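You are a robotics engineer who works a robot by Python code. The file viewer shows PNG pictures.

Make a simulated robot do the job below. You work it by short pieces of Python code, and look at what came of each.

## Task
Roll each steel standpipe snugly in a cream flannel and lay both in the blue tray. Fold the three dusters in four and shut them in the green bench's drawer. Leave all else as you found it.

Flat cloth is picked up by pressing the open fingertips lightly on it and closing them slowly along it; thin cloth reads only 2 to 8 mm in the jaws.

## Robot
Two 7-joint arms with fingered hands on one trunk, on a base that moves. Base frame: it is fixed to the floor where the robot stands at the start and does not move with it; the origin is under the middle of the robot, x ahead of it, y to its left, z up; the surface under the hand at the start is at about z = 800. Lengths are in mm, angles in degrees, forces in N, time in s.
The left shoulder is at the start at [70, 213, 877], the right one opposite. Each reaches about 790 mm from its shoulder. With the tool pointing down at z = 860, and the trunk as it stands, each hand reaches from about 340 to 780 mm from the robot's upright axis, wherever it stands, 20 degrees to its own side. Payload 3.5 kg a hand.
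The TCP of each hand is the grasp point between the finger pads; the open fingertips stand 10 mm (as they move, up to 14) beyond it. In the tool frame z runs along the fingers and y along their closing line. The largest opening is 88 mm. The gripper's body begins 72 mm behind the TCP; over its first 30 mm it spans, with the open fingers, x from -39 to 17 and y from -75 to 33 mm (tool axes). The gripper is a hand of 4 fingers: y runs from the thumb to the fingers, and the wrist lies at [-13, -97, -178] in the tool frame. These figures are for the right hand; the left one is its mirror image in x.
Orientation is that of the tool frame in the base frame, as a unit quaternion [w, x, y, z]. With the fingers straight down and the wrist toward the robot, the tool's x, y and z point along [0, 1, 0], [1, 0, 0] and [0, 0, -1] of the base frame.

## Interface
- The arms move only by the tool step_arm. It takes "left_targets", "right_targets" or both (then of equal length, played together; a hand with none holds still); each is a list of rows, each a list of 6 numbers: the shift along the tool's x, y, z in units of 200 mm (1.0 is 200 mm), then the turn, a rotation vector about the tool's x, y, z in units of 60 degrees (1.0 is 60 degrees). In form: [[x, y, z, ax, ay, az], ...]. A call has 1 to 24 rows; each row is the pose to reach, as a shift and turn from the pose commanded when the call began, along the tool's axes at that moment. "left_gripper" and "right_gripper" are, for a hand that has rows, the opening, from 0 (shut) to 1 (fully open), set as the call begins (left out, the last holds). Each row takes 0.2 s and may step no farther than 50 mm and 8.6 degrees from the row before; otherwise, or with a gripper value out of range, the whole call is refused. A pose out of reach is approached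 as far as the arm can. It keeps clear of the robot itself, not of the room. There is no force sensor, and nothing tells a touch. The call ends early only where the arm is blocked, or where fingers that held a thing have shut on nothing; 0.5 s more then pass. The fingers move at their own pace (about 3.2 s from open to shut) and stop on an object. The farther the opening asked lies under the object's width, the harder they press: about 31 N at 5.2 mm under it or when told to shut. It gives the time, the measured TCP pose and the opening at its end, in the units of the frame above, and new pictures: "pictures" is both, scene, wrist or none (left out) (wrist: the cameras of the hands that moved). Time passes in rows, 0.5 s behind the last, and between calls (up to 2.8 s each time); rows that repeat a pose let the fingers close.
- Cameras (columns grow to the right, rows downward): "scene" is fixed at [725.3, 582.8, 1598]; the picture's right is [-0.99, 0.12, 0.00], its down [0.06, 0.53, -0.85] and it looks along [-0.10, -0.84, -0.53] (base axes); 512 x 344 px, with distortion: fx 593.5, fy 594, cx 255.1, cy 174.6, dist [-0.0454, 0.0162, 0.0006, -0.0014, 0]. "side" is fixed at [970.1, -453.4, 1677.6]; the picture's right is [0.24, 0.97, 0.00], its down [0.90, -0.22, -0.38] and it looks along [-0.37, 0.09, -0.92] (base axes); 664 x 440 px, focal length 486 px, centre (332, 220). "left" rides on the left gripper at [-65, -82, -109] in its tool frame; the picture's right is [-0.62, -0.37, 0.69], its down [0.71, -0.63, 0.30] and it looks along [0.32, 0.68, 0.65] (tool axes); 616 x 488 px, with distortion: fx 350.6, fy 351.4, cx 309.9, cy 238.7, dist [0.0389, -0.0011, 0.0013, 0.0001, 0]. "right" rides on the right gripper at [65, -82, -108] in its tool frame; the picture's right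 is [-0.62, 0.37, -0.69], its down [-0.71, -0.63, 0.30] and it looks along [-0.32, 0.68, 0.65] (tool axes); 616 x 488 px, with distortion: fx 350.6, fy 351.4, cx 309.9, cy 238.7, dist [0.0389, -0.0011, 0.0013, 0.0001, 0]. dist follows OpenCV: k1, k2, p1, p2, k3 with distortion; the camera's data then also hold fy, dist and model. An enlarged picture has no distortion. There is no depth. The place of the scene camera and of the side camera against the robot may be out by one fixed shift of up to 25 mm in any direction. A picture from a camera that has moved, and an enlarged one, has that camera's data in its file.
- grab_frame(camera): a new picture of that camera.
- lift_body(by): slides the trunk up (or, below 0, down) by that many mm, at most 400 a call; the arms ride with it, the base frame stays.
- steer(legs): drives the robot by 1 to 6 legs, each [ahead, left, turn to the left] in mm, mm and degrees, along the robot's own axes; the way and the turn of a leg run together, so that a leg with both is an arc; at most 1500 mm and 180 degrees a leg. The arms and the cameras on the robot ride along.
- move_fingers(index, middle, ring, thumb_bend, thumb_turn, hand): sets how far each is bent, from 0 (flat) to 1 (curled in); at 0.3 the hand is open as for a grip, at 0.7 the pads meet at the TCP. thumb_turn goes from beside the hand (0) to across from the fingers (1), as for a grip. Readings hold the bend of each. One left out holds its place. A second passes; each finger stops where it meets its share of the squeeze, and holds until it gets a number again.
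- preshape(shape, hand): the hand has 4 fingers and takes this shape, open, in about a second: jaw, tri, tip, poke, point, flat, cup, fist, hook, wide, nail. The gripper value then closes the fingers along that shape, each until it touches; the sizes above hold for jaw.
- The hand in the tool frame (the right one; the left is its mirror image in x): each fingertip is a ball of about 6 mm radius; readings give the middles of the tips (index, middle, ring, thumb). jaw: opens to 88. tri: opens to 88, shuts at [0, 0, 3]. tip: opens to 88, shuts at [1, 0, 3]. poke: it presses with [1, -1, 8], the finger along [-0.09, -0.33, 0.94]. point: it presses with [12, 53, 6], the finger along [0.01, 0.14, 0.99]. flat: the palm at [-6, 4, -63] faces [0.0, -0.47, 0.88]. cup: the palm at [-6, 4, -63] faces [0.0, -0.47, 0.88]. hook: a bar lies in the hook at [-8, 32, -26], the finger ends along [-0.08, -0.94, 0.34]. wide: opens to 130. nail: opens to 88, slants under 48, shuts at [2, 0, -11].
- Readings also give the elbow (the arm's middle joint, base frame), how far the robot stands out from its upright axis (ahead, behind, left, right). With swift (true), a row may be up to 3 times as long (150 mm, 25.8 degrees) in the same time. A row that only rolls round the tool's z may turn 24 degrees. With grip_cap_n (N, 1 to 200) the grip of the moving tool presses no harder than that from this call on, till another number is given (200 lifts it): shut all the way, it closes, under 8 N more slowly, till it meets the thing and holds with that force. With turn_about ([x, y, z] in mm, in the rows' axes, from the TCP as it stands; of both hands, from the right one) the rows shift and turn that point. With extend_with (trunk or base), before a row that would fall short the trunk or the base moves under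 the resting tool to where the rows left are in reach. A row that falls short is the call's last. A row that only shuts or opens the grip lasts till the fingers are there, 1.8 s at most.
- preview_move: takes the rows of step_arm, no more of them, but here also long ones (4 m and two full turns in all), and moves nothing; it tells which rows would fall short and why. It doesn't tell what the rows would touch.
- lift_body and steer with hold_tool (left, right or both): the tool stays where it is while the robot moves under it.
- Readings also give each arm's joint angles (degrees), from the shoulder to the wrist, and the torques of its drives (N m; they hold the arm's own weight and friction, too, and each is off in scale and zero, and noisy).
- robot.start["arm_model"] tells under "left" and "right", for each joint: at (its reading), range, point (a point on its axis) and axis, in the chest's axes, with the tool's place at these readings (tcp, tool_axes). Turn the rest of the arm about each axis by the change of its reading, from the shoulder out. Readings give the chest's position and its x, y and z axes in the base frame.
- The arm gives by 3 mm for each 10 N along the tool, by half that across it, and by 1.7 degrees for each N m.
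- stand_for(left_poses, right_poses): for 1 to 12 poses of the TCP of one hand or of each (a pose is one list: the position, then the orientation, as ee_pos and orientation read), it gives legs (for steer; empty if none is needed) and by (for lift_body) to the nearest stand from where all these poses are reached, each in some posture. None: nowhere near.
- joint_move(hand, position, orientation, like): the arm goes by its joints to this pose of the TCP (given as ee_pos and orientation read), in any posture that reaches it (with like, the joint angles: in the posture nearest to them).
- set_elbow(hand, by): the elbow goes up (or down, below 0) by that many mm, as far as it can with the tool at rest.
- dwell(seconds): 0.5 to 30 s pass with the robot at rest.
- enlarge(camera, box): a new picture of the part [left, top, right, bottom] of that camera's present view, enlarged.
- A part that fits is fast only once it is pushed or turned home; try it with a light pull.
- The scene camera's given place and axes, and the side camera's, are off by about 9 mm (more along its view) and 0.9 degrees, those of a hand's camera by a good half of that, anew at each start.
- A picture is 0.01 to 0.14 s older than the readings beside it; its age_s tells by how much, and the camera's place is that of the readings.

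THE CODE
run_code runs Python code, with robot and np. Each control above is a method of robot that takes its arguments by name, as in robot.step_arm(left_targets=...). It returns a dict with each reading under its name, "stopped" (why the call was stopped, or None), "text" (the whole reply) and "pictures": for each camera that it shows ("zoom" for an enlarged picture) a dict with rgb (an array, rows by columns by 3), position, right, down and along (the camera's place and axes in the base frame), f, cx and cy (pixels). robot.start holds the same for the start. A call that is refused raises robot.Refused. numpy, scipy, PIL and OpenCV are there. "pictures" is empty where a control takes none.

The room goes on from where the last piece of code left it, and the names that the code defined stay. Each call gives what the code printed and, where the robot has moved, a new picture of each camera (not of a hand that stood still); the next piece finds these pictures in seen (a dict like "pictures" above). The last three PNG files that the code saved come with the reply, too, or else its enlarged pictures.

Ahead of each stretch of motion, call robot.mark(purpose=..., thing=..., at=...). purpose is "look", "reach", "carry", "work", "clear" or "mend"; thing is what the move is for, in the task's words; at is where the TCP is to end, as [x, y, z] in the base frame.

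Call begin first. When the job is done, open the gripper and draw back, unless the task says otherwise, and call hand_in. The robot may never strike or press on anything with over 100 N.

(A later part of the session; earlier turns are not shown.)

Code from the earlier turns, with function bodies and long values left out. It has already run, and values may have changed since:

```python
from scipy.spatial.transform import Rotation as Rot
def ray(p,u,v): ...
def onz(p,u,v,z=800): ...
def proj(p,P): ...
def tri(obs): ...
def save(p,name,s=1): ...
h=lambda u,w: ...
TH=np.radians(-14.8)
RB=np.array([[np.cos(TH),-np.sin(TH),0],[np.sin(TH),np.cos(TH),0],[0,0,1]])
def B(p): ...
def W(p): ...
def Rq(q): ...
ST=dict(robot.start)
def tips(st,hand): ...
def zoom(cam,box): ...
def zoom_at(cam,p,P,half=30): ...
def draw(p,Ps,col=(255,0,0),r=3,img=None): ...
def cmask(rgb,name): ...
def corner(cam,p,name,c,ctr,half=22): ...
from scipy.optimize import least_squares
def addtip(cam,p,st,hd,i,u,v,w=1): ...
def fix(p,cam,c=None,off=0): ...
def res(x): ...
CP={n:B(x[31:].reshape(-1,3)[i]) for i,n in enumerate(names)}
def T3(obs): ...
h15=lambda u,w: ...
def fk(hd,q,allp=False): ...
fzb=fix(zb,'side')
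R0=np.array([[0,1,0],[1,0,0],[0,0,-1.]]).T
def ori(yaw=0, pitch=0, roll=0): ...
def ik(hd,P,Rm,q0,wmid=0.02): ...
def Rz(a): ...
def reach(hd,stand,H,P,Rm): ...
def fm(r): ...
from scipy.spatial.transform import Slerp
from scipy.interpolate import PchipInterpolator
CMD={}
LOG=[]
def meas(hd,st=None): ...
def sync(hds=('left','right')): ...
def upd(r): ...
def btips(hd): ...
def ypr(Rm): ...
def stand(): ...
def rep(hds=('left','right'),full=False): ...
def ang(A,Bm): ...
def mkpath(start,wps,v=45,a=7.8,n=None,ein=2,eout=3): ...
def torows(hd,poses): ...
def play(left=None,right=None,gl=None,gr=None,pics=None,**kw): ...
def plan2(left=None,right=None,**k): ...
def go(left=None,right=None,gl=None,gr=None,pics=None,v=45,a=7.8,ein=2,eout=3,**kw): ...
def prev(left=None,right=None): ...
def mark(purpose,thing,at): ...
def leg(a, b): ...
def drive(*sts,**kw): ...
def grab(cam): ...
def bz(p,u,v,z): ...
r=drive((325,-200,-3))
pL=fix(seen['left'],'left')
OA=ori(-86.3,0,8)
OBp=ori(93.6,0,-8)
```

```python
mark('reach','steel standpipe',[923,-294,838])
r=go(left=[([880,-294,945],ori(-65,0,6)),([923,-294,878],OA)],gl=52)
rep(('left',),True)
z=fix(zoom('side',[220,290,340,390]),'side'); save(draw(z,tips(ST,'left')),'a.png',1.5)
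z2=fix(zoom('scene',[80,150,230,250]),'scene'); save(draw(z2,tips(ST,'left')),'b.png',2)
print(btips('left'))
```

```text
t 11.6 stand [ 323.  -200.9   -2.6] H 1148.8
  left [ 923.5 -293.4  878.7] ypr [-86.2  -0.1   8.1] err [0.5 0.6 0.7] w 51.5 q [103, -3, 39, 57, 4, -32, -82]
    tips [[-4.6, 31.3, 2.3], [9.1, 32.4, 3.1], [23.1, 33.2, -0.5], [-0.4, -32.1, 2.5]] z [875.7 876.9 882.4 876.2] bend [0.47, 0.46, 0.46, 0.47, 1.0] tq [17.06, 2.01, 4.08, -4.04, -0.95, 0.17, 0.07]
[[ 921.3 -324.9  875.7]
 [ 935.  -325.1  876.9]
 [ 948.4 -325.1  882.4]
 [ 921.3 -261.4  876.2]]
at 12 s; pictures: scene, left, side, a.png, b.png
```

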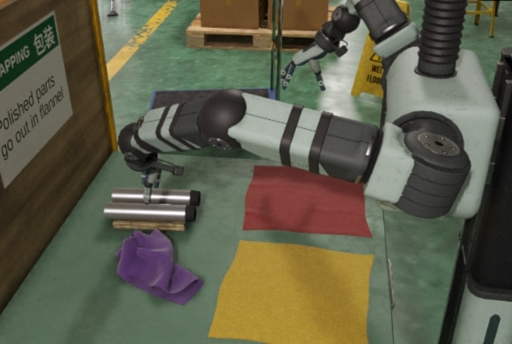

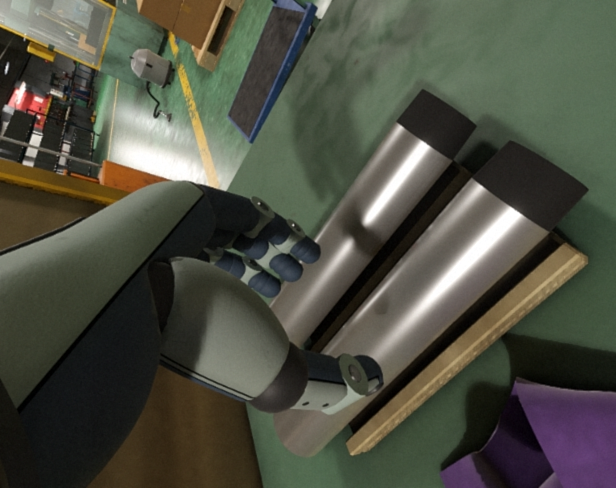

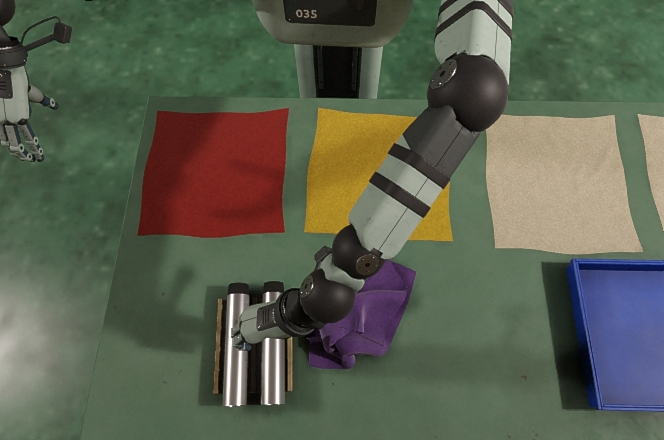

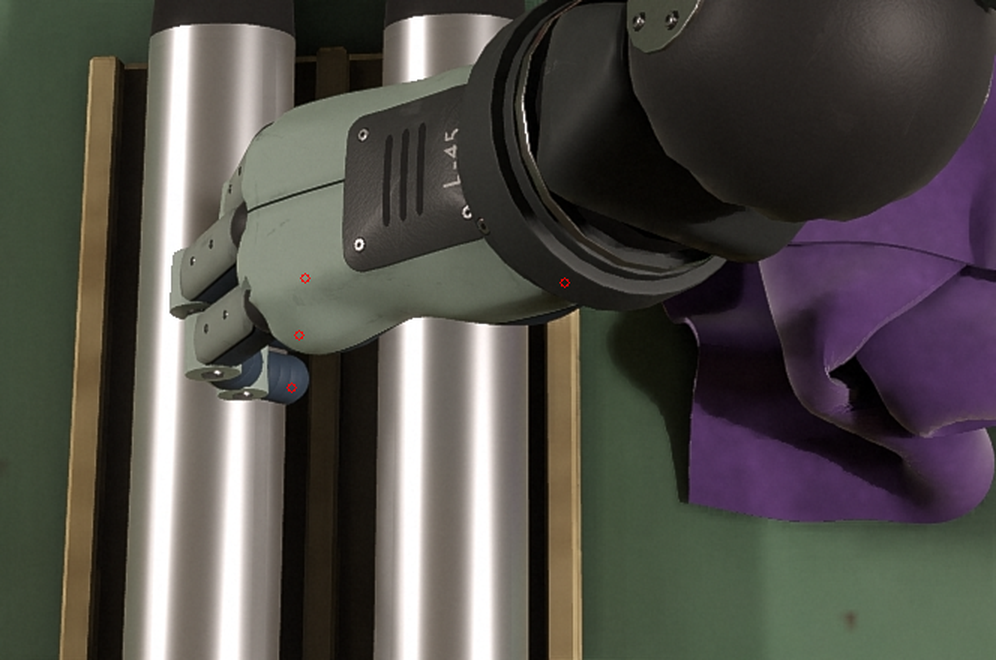

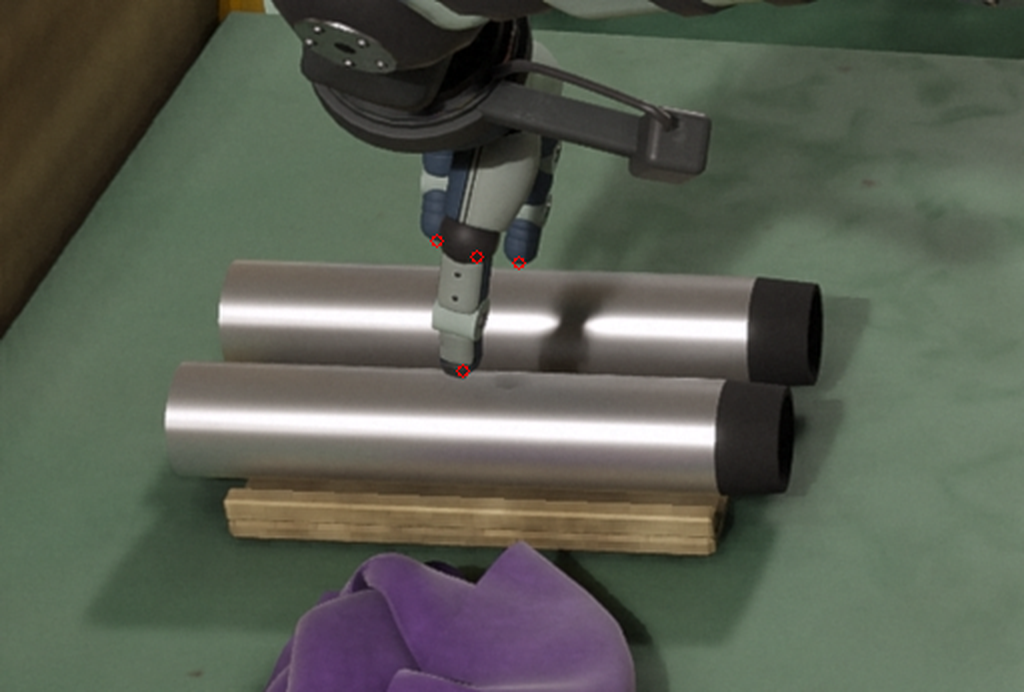

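```python
pL=fix(seen['left'],'left')
PA=(np.array([828.9,-299.4,831.5]),np.array([1029.2,-286.2,832.2]));PB=(np.array([832.9,-361.3,831.5]),np.array([1032.6,-348.6,832.2]))
def cyl_res(p,px,ends,r,off):
    o,d=ray(p,*px);o=B(o)+off;d=B(d);a=(ends[1]-ends[0]);a/=np.linalg.norm(a);n=np.cross(a,d);n/=np.linalg.norm(n)
    return abs(n@(o-ends[0]))-r
def ring(c,a,r,n=40):
    a=a/np.linalg.norm(a);e1=np.cross(a,[0,0,1]);e1/=np.linalg.norm(e1);e2=np.cross(a,e1);t=np.linspace(0,2*np.pi,n)
    return c+r*(np.outer(np.cos(t),e1)+np.outer(np.sin(t),e2))
im=pL['rgb'].copy()
for E in (PA,PB):
    a=E[1]-E[0]
    for f_ in (0,0.1,1): draw(pL,W(ring(E[0]+a*f_,a,19.1 if f_ else 17.5)),img=im,r=1)
draw(pL,W([[847.2,-272.1,820],[1006,-262.3,819.6]]),img=im,col=(0,255,255))
save(im,'a.png',2)
```

```text
at 12 s; pictures: a.png
```

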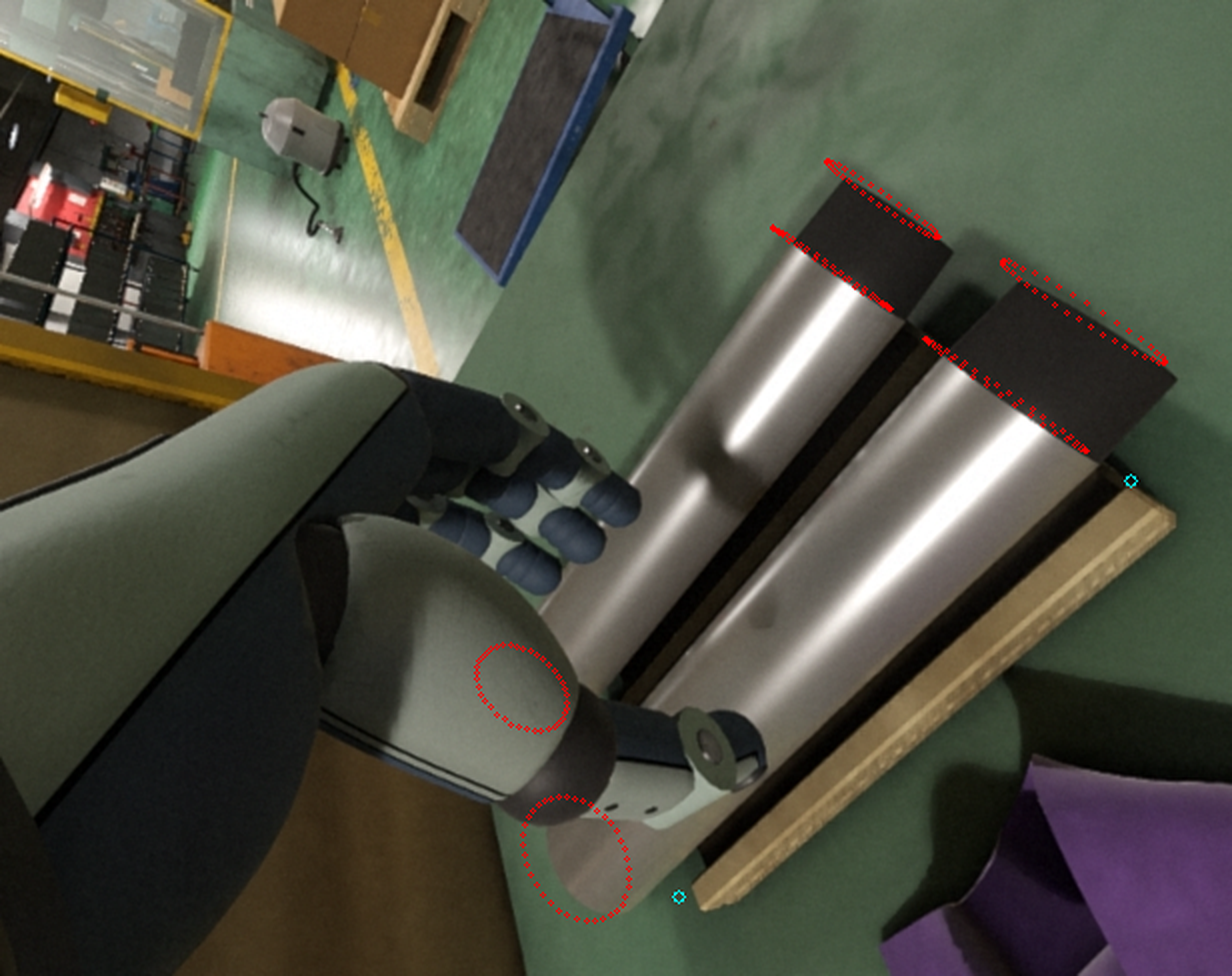

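```python
def pt_res(p,px,X,off):
    o,d=ray(p,*px);o=B(o)+off;d=B(d);w=np.array(X)-o;return w-d*(w@d)
def f(off):
    r=[cyl_res(pL,h(*px),PA,19.1,off) for px in[(945,356),(660,688),(1098,459),(700,848)]]+[cyl_res(pL,h(*px),PB,19.1,off) for px in[(795,243),(630,470),(900,317),(625,685)]]
    r+=list(pt_res(pL,h(1022,406),PA[0]+.1*(PA[1]-PA[0]),off))+list(pt_res(pL,h(848,280),PB[0]+.1*(PB[1]-PB[0]),off))
    r+=list(pt_res(pL,h(703,891),[1006,-262.3,819.6],off)*.5)
    return np.array(r)
s=least_squares(f,np.zeros(3));print('true-told offset',s.x,s.fun)
```

```text
true-told offset [-0.2 -0.4  9. ] [-0.2 -0.3 -1.1  0.2 -0.3  1.2 -2.3  4.  -0.  -0.2  0.1 -0.1  0.5 -0.5  0.3  0.3  0.2]
at 12 s; pictures: none, as the robot has not moved
```

```python
mark('reach','steel standpipe',[923,-293.5,825])
go(left=[([923,-293.5,825],OA)],v=22,ein=1,eout=2)
rep(('left',),True)
play(left=[CMD['left']],gl=0)
rep(('left',),True)
z=fix(zoom('side',[200,270,340,410]),'side'); save(z,'a.png',1.5)
```

```text
t 12.9 stand [ 323.  -200.9   -2.6] H 1148.8
  left [ 923.5 -293.5  825.5] ypr [-86.2  -0.1   8.1] err [ 0.5 -0.   0.5] w 51.3 q [96, -5, 36, 51, 1, -31, -83]
    tips [[-4.6, 31.3, 2.3], [9.1, 32.4, 3.1], [23.1, 33.2, -0.5], [-0.4, -32.1, 2.5]] z [822.5 823.7 829.2 823. ] bend [0.47, 0.47, 0.46, 0.47, 1.0] tq [16.87, 0.18, 3.59, -4.35, -0.83, 0.11, 0.09]
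t 14.8 stand [ 323.  -200.9   -2.6] H 1148.8
  left [ 923.2 -293.1  825.7] ypr [-86.2  -0.2   8. ] err [0.2 0.4 0.7] w 25.8 q [96, -5, 36, 51, 1, -31, -83]
    tips [[-5.1, 22.2, 3.8], [8.7, 21.9, 2.5], [22.4, 21.2, 0.3], [-0.8, -22.4, 2.9]] z [821.1 824.4 828.5 822.8] bend [0.56, 0.56, 0.56, 0.55, 1.0] tq [16.71, -0.03, 3.67, -4.18, -0.82, -0.09, 0.15]
at 15 s; pictures: scene, left, side, a.png
```

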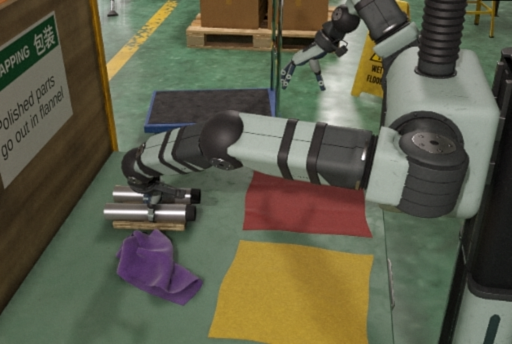

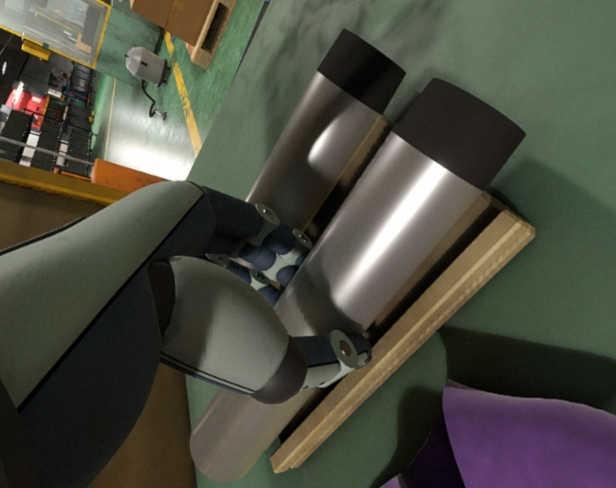

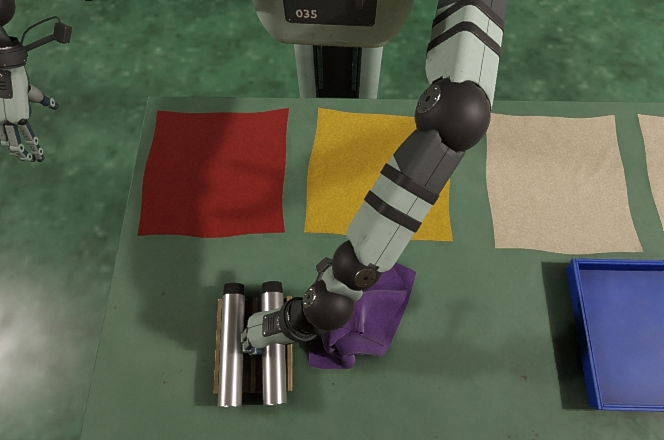

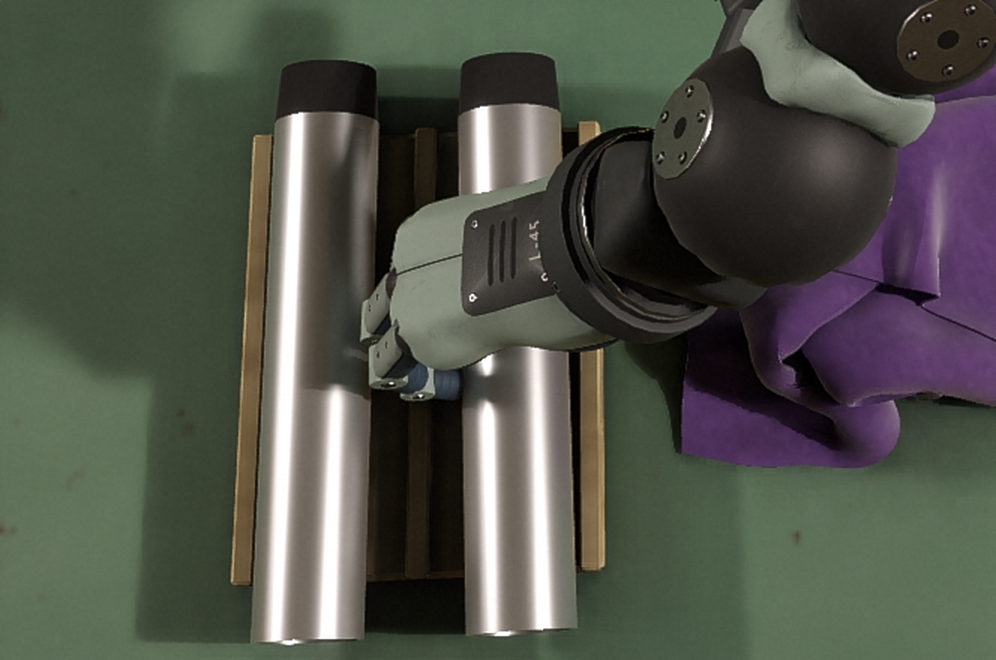

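```python
pL=fix(seen['left'],'left')
def fitpipe(p,sil,r=19.1,c0=None,d0=None):
    # silhouette pixels -> axis (point nearest c0, direction)
    d0=np.array(d0,float)/np.linalg.norm(d0);e1=np.cross(d0,[0,0,1]);e1/=np.linalg.norm(e1);e2=np.cross(e1,d0)
    def ax(x): c=np.array(c0)+x[0]*e1+x[1]*e2; d=d0+x[2]*e1+x[3]*e2; return c,d/np.linalg.norm(d)
    def f(x):
        c,d=ax(x); return np.r_[[cyl_res(p,px,(c,c+d),r,0) for px in sil],x[2:]*2]
    s=least_squares(f,np.zeros(4)); return (*ax(s.x),s.fun)
save(pL,'a.png',2)
z2=fix(zoom('scene',[90,165,210,245]),'scene'); save(z2,'b.png',2)
print(fitpipe(pL,[(391,130),(300,275),(194,432),(486,191),(385,305),(250,468)],c0=[923,-293.5,824],d0=PA[1]-PA[0]))
```

```text
(array([ 923.2, -295.6,  818.7]), array([ 1. ,  0.1, -0. ]), array([ 0.6, -0.9,  0.3,  0.3, -0.5,  0.1,  0. , -0.1]))
at 15 s; pictures: a.png, b.png
```

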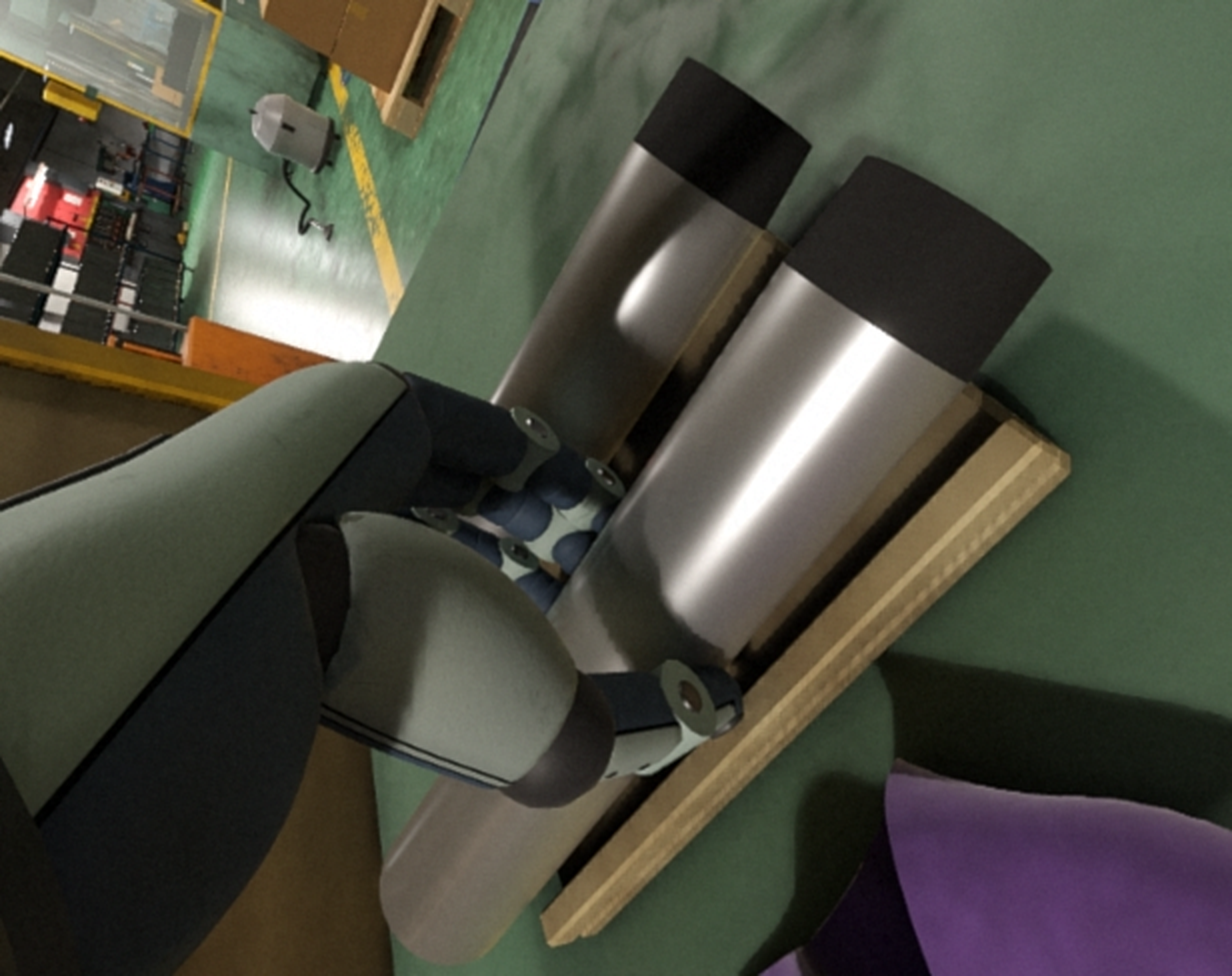

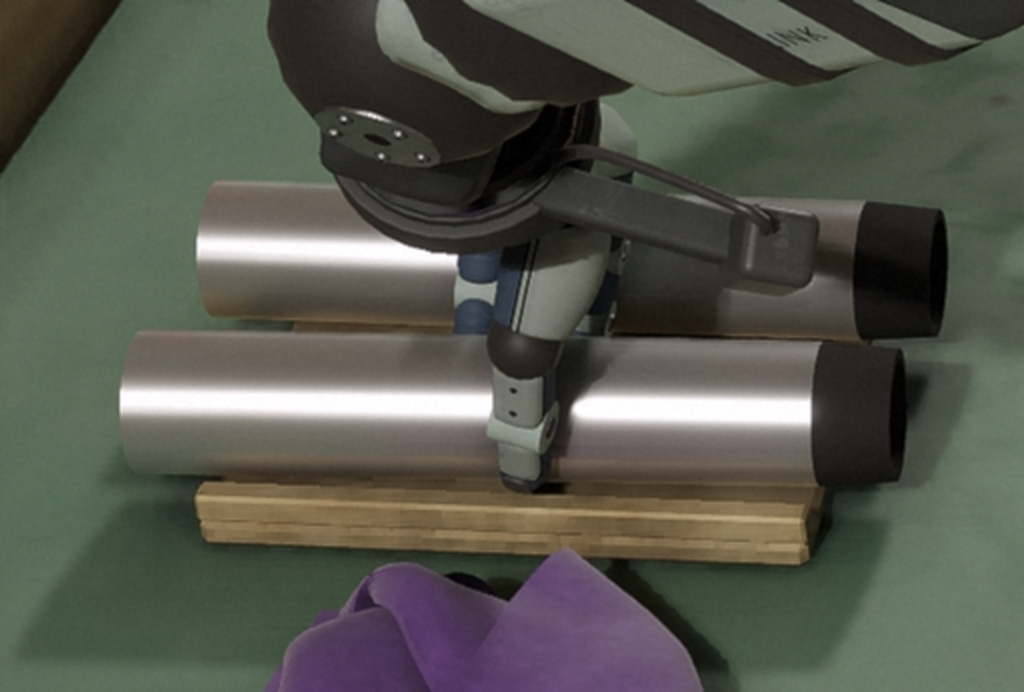

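```python
z=fix(zoom('side',[200,270,340,410]),'side')
PB2=(bz(z,*h15(329,75),832),bz(z,*h15(307,640),832));print(PB2)
OBp=ori(93.3,0,-8)
mark('carry','steel standpipe',[790,-10,930])
go(left=[([923,-293.5,870],OA)],v=20,ein=2,eout=0)
rep(('left',),True)
if ST['left_width']>20:
    cB=PB2[0]+(PB2[1]-PB2[0])*0.46
    go(left=[([915,-270,915],ori(-80,0,8)),([790,-10,930],ori(0,0,8))],right=[([800,-560,970],ori(50,0,-5)),([905,-410,930],ori(85,0,-8)),([cB[0],cB[1],875],OBp)],gr=53,ein=0)
    rep(full=True)
    z=fix(zoom('side',[200,270,340,410]),'side'); save(draw(z,tips(ST,'right')),'a.png',1.5)
    z2=fix(zoom('scene',[90,150,230,245]),'scene'); save(draw(z2,tips(ST,'right')),'b.png',2)
```

```text
(array([ 834.7, -369. ,  832. ]), array([1032.5, -357.3,  832. ]))
t 16.0 stand [ 323.  -200.9   -2.6] H 1148.8
  left [ 923.3 -292.8  870.6] ypr [-86.2  -0.1   7.9] err [0.3 0.7 0.6] w 25.6 q [102, -3, 37, 56, 2, -32, -81]
    tips [[-2.7, 21.9, 3.2], [10.3, 20.5, 2.5], [23.0, 20.4, -0.2], [-1.0, -21.7, 3.0]] z [867.  869.5 873.9 867.5] bend [0.56, 0.56, 0.58, 0.55, 1.0] tq [18.07, 1.16, 4.82, -5.57, -1.34, 0.24, 0.05]
t 20.1 stand [ 323.  -200.9   -2.6] H 1147.9
  left [789.1  -9.1 929.9] ypr [-0.2  0.1  7.9] err [-0.9  0.9 -0.1] w 25.5 q [137, 28, 34, 132, 51, 24, 0]
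    tips [[-3.4, 20.6, 3.1], [10.3, 20.5, 2.5], [24.1, 20.8, 0.2], [2.3, -22.9, 1.9]] z [926.4 928.9 933.  928.3] bend [0.56, 0.56, 0.57, 0.58, 1.0] tq [12.47, -3.24, 4.81, -2.65, 0.37, 0.91, 0.08]
  right [ 928.  -363.3  874.7] ypr [93.2 -0.1 -8. ] err [ 2.3  0.3 -0.3] w 54.3 q [96, 7, -7, 33, -66, -41, -52]
    tips [[5.0, 31.6, 4.0], [-8.8, 33.2, 2.6], [-22.3, 32.9, 0.2], [-0.2, -32.4, 2.5]] z [870.  873.3 877.5 872.3] bend [0.46, 0.46, 0.46, 0.45, 1.0] tq [16.52, -0.31, 0.78, -4.8, -0.52, 0.38, 0.05]
at 20 s; pictures: scene, right, left, side, a.png, b.png
```

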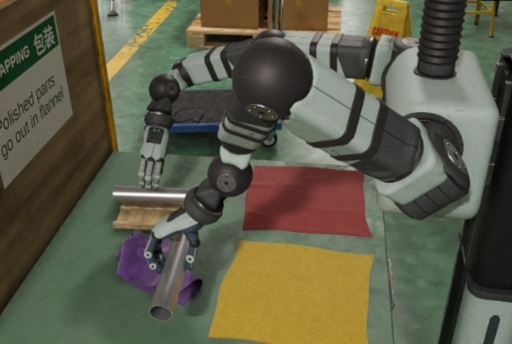

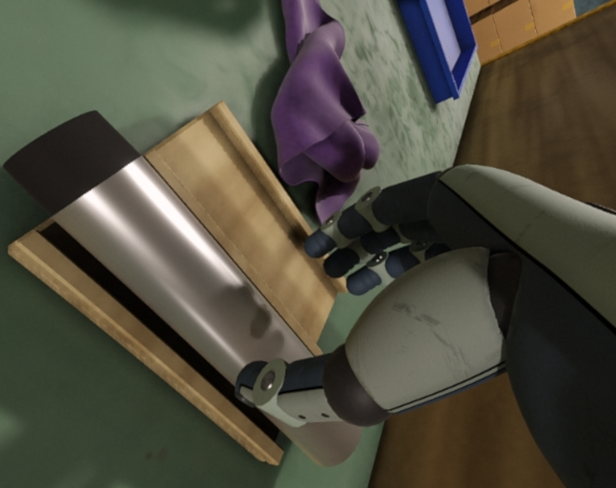

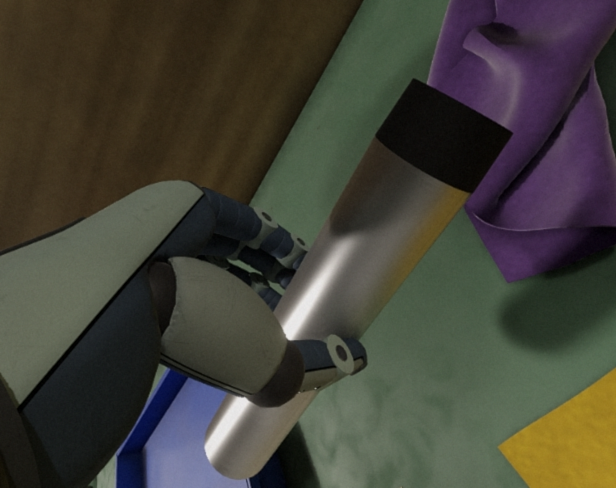

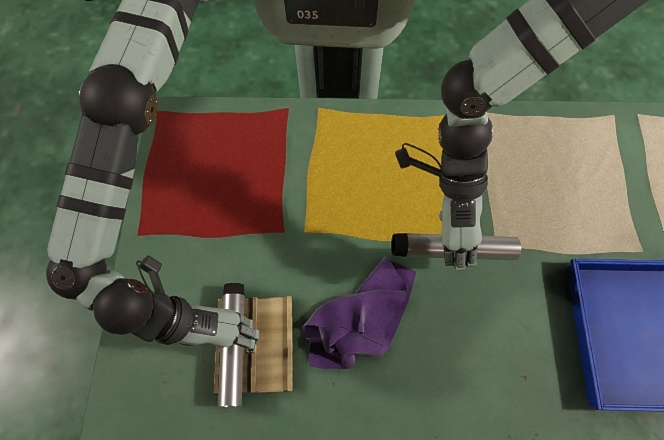

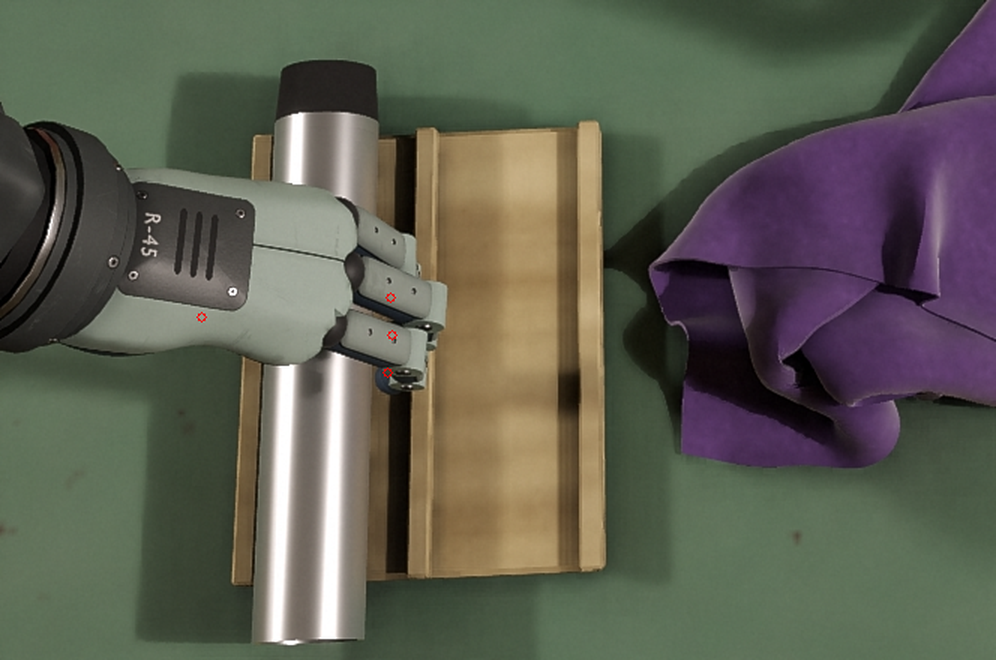

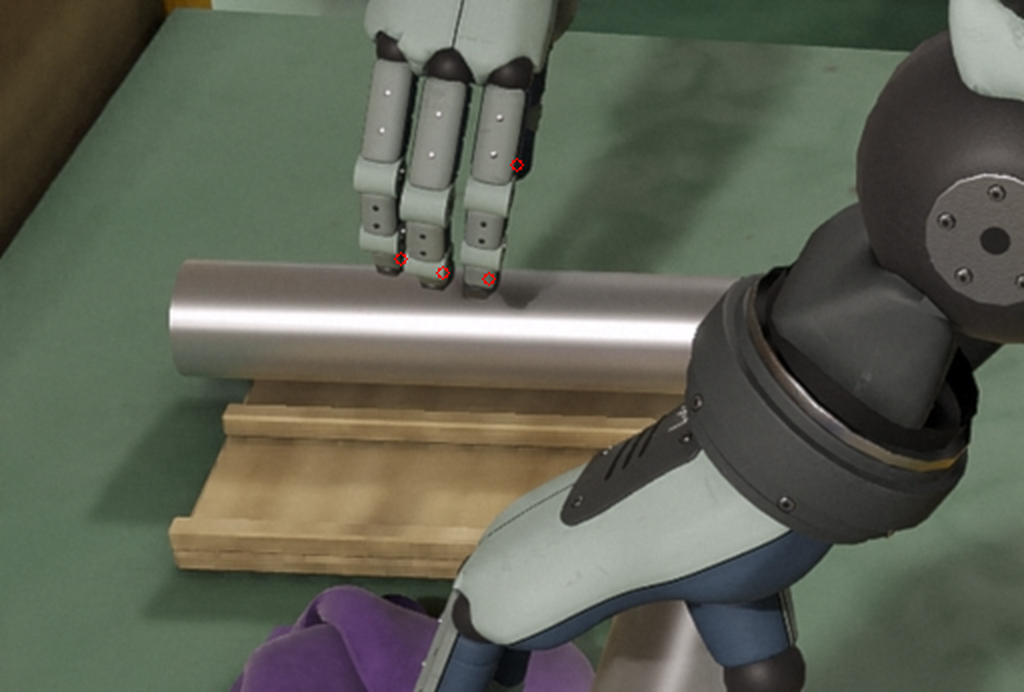

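```python
pR=fix(seen['right'],'right')
im=pR['rgb'].copy();a=PB2[1]-PB2[0]
for f_ in (0,0.1,1): draw(pR,W(ring(PB2[0]+a*f_,a,19.1 if f_ else 17.5)),img=im,r=1)
save(im,'a.png',2)
print(fitpipe(pR,[(141,155),(240,268),(312,352),(51,215),(160,314),(310,455)],c0=[927,-363,830],d0=a))
```

```text
(array([ 926.9, -361.9,  826.7]), array([1. , 0.1, 0. ]), array([-0. ,  0.1, -0. , -0. ,  0. , -0. , -0. ,  0. ]))
at 20 s; pictures: a.png
```

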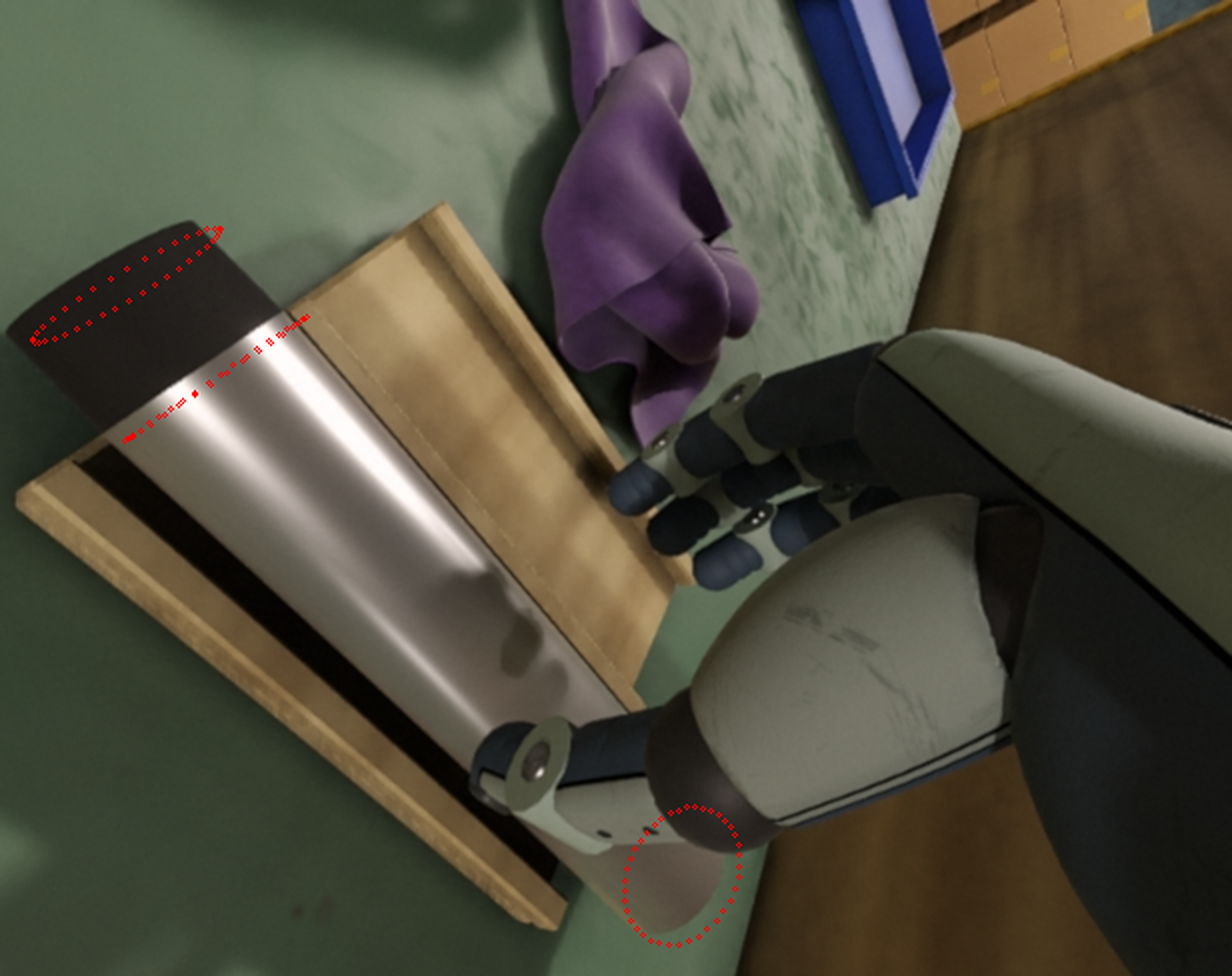

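```python
mark('reach','steel standpipe',[922,-363.5,828])
go(right=[([922,-363.5,828],OBp)],v=22,ein=1,eout=2)
play(right=[CMD['right']],gr=0)
rep(('right',),True)
if 20<ST['right_width']<40:
    mark('carry','steel standpipe',[780,-260,930])
    go(right=[([922,-363.5,850],OBp),([915,-362,895],ori(90,0,-8)),([780,-260,930],ori(-2.6,0,-8))],left=[([792,90,930],ori(-2.6,0,8))],v=40,ein=3)
    rep(full=True)
```

```text
t 23.6 stand [ 323.  -200.9   -2.6] H 1147.9
  right [ 924.6 -363.1  826.7] ypr [93.3 -0.1 -8. ] err [ 2.6  0.4 -1.3] w 22.2 q [89, 8, -4, 29, -63, -41, -56]
    tips [[1.0, 17.8, 3.2], [-9.4, 16.4, 3.2], [-23.0, 16.3, -0.4], [2.1, -24.9, 3.2]] z [823.4 824.8 830.2 823.3] bend [0.59, 0.6, 0.61, 0.55, 0.99] tq [16.73, 0.35, 1.26, -5.34, -0.76, 0.55, 0.11]
t 29.4 stand [ 323.  -200.9   -2.6] H 1149.1
  left [791.4  90.  930.3] ypr [-2.4  0.   8. ] err [-0.6  0.   0.3] w 25.8 q [147, 52, 21, 130, 45, 24, -32]
    tips [[-3.4, 20.6, 3.1], [11.1, 20.9, 3.5], [24.1, 20.8, 0.2], [1.6, -23.4, 2.0]] z [926.8 928.4 933.4 928.5] bend [0.56, 0.57, 0.58, 0.58, 1.0] tq [10.4, -9.28, 6.47, -2.63, -0.5, 0.9, 0.01]
  right [ 778.9 -259.2  930.2] ypr [-2.6  0.  -8.3] err [-1.1  0.8  0.2] w 10.8 q [137, -9, 45, 118, 49, 8, 24]
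    tips [[3.6, 1.5, 0.0], [-9.6, 2.8, -1.1], [-22.6, 8.2, -2.9], [-0.9, -5.1, -1.4]] z [929.7 932.7 936.3 931.7] bend [0.73, 0.73, 0.71, 0.63, 1.0] tq [11.45, 5.27, 2.12, -3.37, 1.02, 0.79, 0.03]
at 29 s; pictures: scene, right, left, side
```

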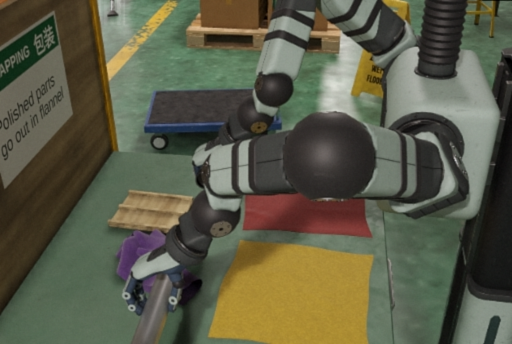

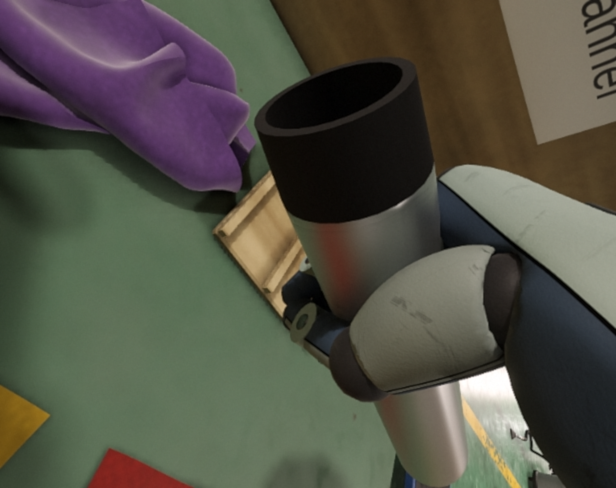

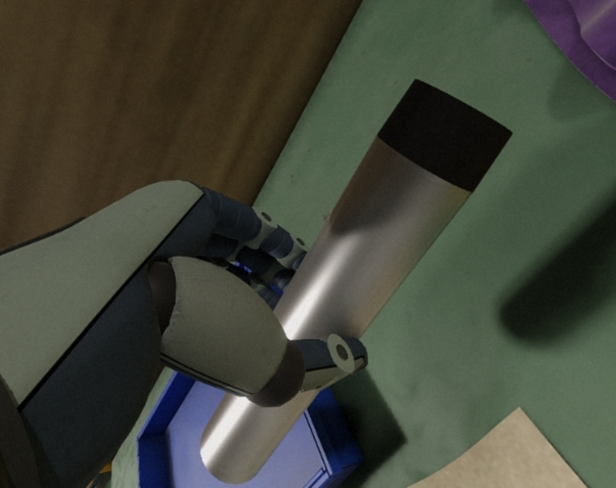

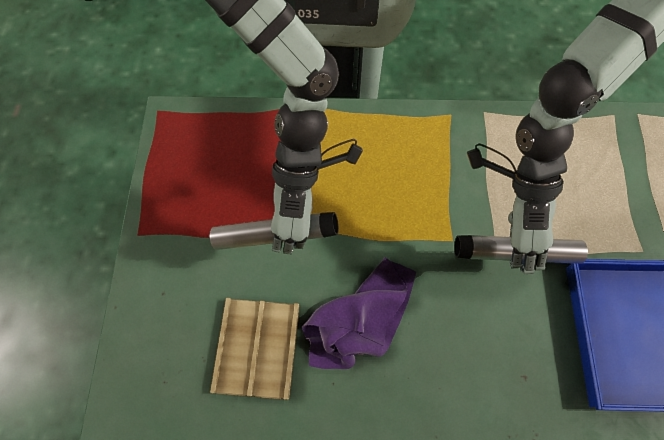

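```python
pR=fix(seen['right'],'right');pL=fix(seen['left'],'left');pS=fix(seen['side'],'side')
z=fix(zoom('side',[195,170,385,290]),'side'); save(z,'a.png',2)
z3=fix(zoom('side',[440,190,610,300]),'side'); save(z3,'b.png',2)
save(pR,'c.png',2)
```

```text
at 29 s; pictures: a.png, b.png, c.png
```

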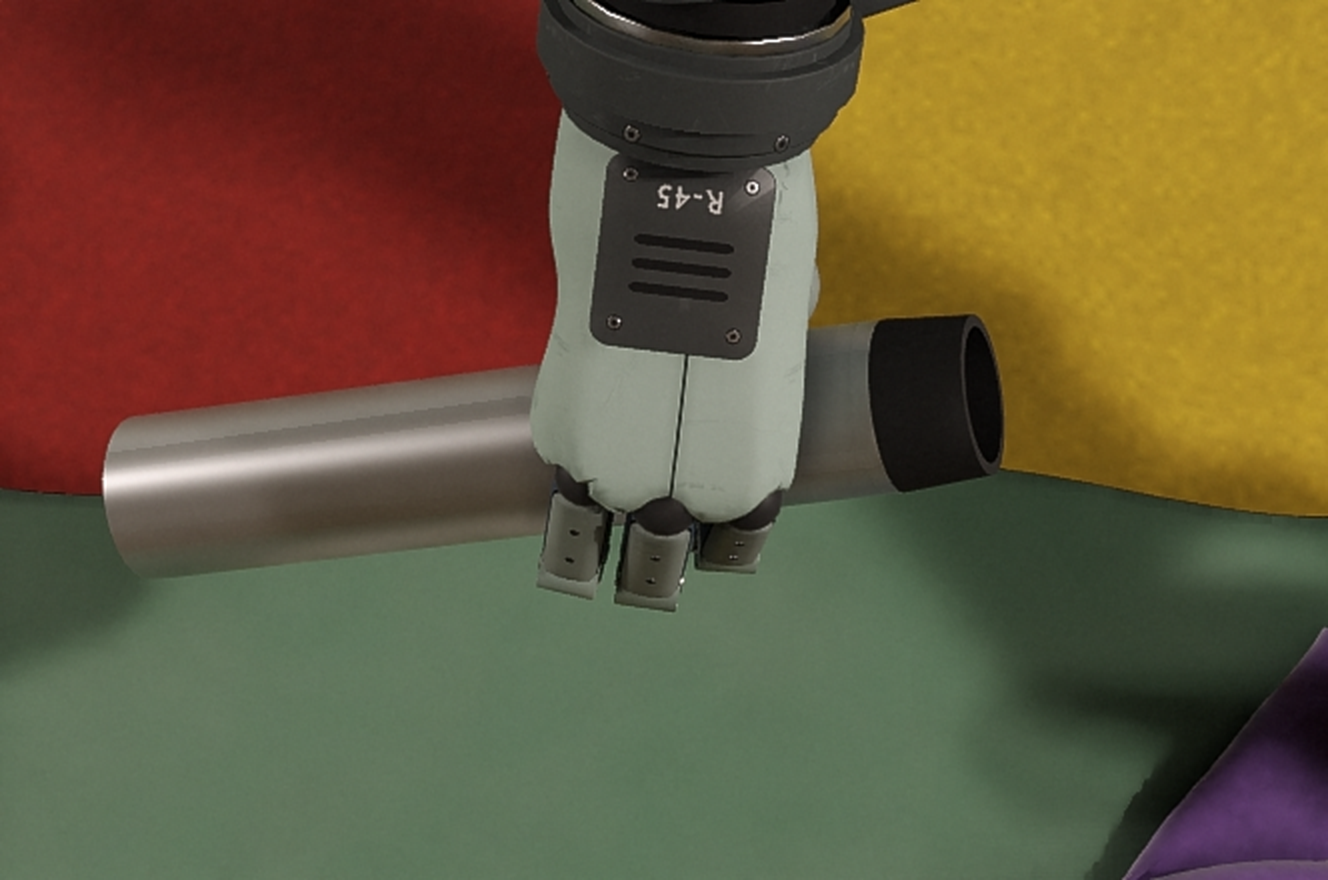

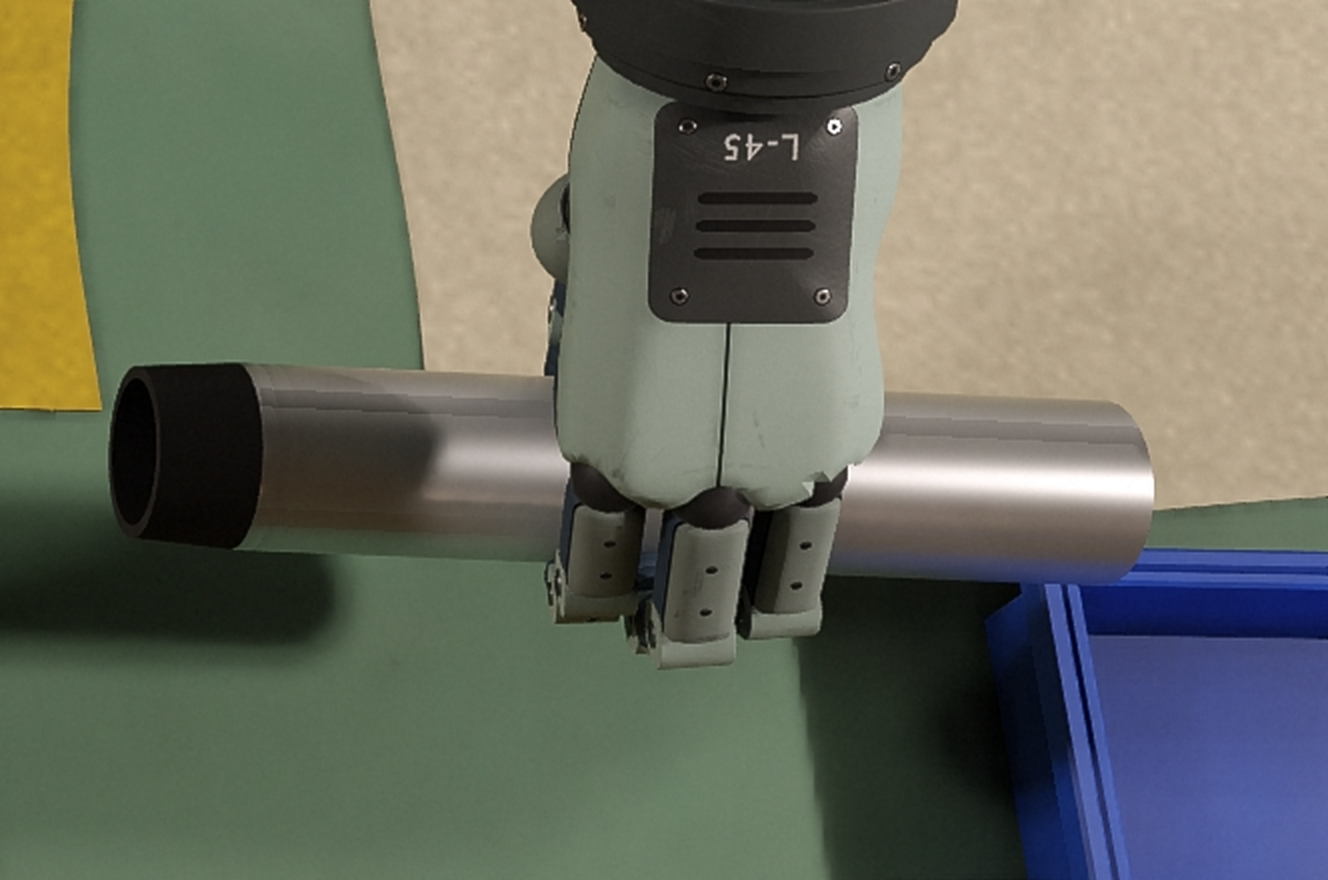

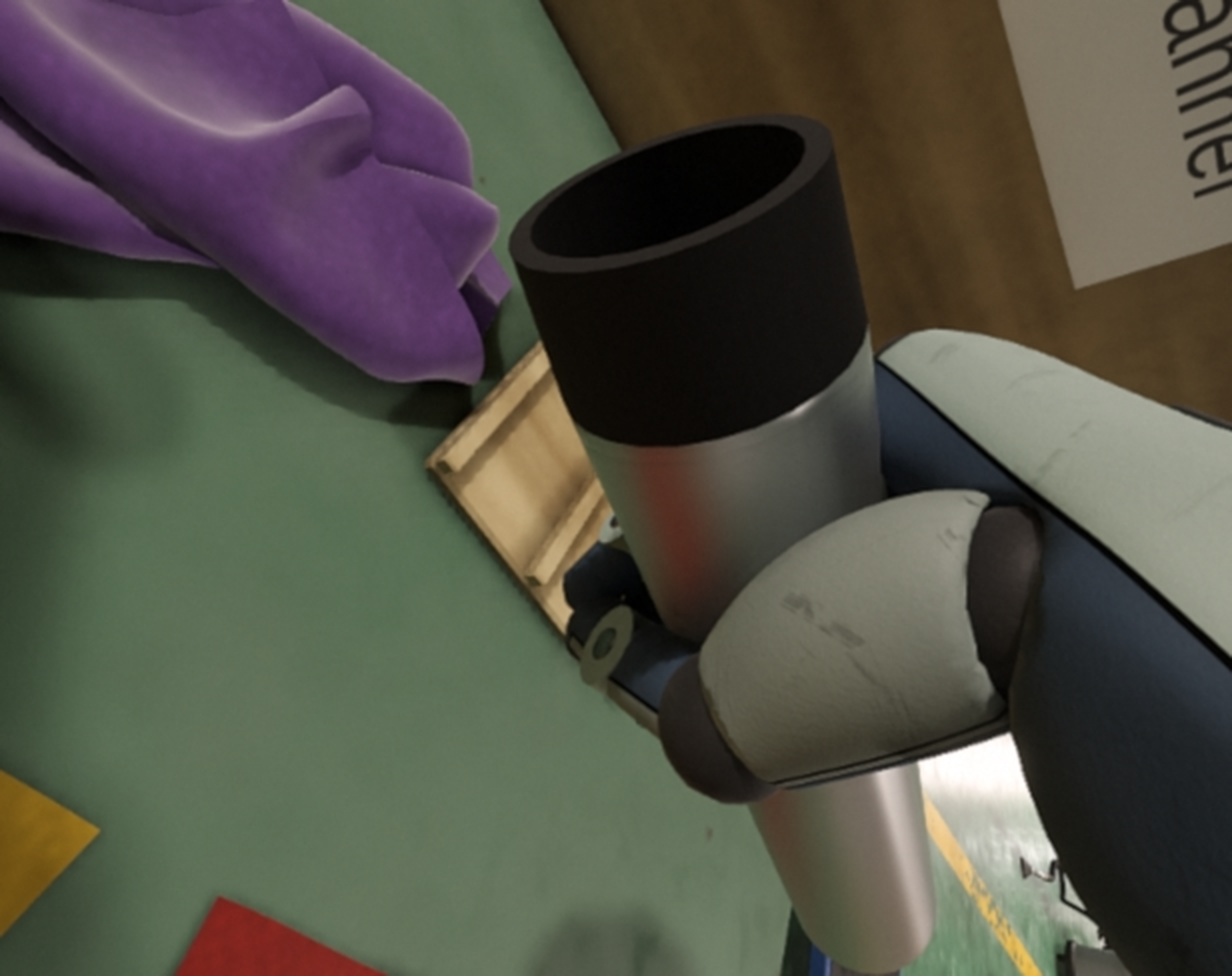

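```python
def intool(hd,X):
    p,Rm=meas(hd);return (np.array(X)-p)@Rm
def along(p,px,c,d):
    o,e=ray(p,*px);o=B(o);e=B(e);t=np.linalg.lstsq(np.stack([d,-e],1),o-c,rcond=None)[0];return c+d*t[0]
c,d,e=fitpipe(pR,[h(*a) for a in[(580,428),(655,610),(752,808),(810,935),(868,330),(882,470),(920,775),(934,900)]],c0=[775,-260,955],d0=[-.2,1,.3])
print('R',c,d*100,e); e1=along(pR,h(672,190),c,d); e2=e1-d*200.5; print(e1,e2,'tool',intool('right',e1),intool('right',e2))
print('side tri',T3([(z,*h(982,395)),(pR,*h(672,190))]),T3([(z,*h(138,497)),(pR,*h(872,925))]))
PRt=(intool('right',e1),intool('right',e2))
c,d,e=fitpipe(pL,[(379,138),(300,268),(203,440),(472,192),(380,312),(258,470)],c0=[791,90,926],d0=[0,1,0])
print('L',c,d*100,e); e1=along(pL,(464,104),c,d); e2=e1+d*200.5; print(e1,e2,'tool',intool('left',e1),intool('left',e2))
print('side tri',T3([(z3,*h(134,452)),(pL,464,104)]),T3([(z3,*h(1122,492)),(pL,232,455)]))
PLt=(intool('left',e1),intool('left',e2))
```

```text
R [ 780.3 -262.3  966.3] [-4.8 95.9 27.8] [-0.5  0.7 -0.2 -0.   0.  -0.1  0.2 -0.1  0.3 -0. ]
[ 776.9 -194.5  985.9] [ 786.6 -386.9  930.2] tool [ 55.9  -4.8 -64.4] [-125.9   13.5   18.3]
side tri (array([ 774.3, -192.5,  988.3]), [1.7, 1.7]) (array([ 778.9, -387.8,  933. ]), [3.1, 3.1])
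L [795.   90.  922.2] [ 3.6 99.4 -9.9] [-0.5  0.7 -0.2 -0.2  0.3 -0.1  0.1 -0.2]
[791.7  -2.4 931.4] [798.8 197.  911.5] tool [-91.3   4.2 -13.8] [103.6   3.   33.4]
side tri (array([788.9,   0.8, 936.2]), [2.7, 2.7]) (array([790.1, 210. , 918.6]), [2.2, 2.2])
at 29 s; pictures: none, as the robot has not moved
```

```python
mark('carry','steel standpipes',[545,210,930])
r=drive((85,248,0));rep(full=True)
```

```text
t 33.0 stand [ 87.3 260.2  -0.3] H 1149.3
  left [542.6 567.1 929.8] ypr [ 0.1 -0.1  8. ] err [0. 0. 0.] w 25.8 q [147, 52, 21, 130, 45, 24, -32]
    tips [[-3.4, 20.6, 3.1], [11.1, 20.9, 3.5], [24.1, 20.8, 0.2], [1.6, -23.4, 2.0]] z [926.2 927.9 932.9 928.1] bend [0.56, 0.57, 0.58, 0.58, 1.0] tq [9.75, -9.21, 6.6, -2.71, -0.48, 0.92, 0.06]
  right [545.9 217.4 930.2] ypr [-0.1  0.  -8.3] err [0. 0. 0.] w 10.8 q [137, -9, 45, 118, 49, 8, 24]
    tips [[4.6, 0.9, 0.1], [-9.6, 2.8, -1.1], [-21.6, 5.7, -3.5], [0.3, -4.8, -2.0]] z [929.4 932.7 936.8 932.1] bend [0.73, 0.73, 0.71, 0.63, 1.0] tq [10.68, 5.19, 1.89, -3.45, 0.91, 0.72, -0.03]
at 33 s; pictures: scene, right, left, side
```

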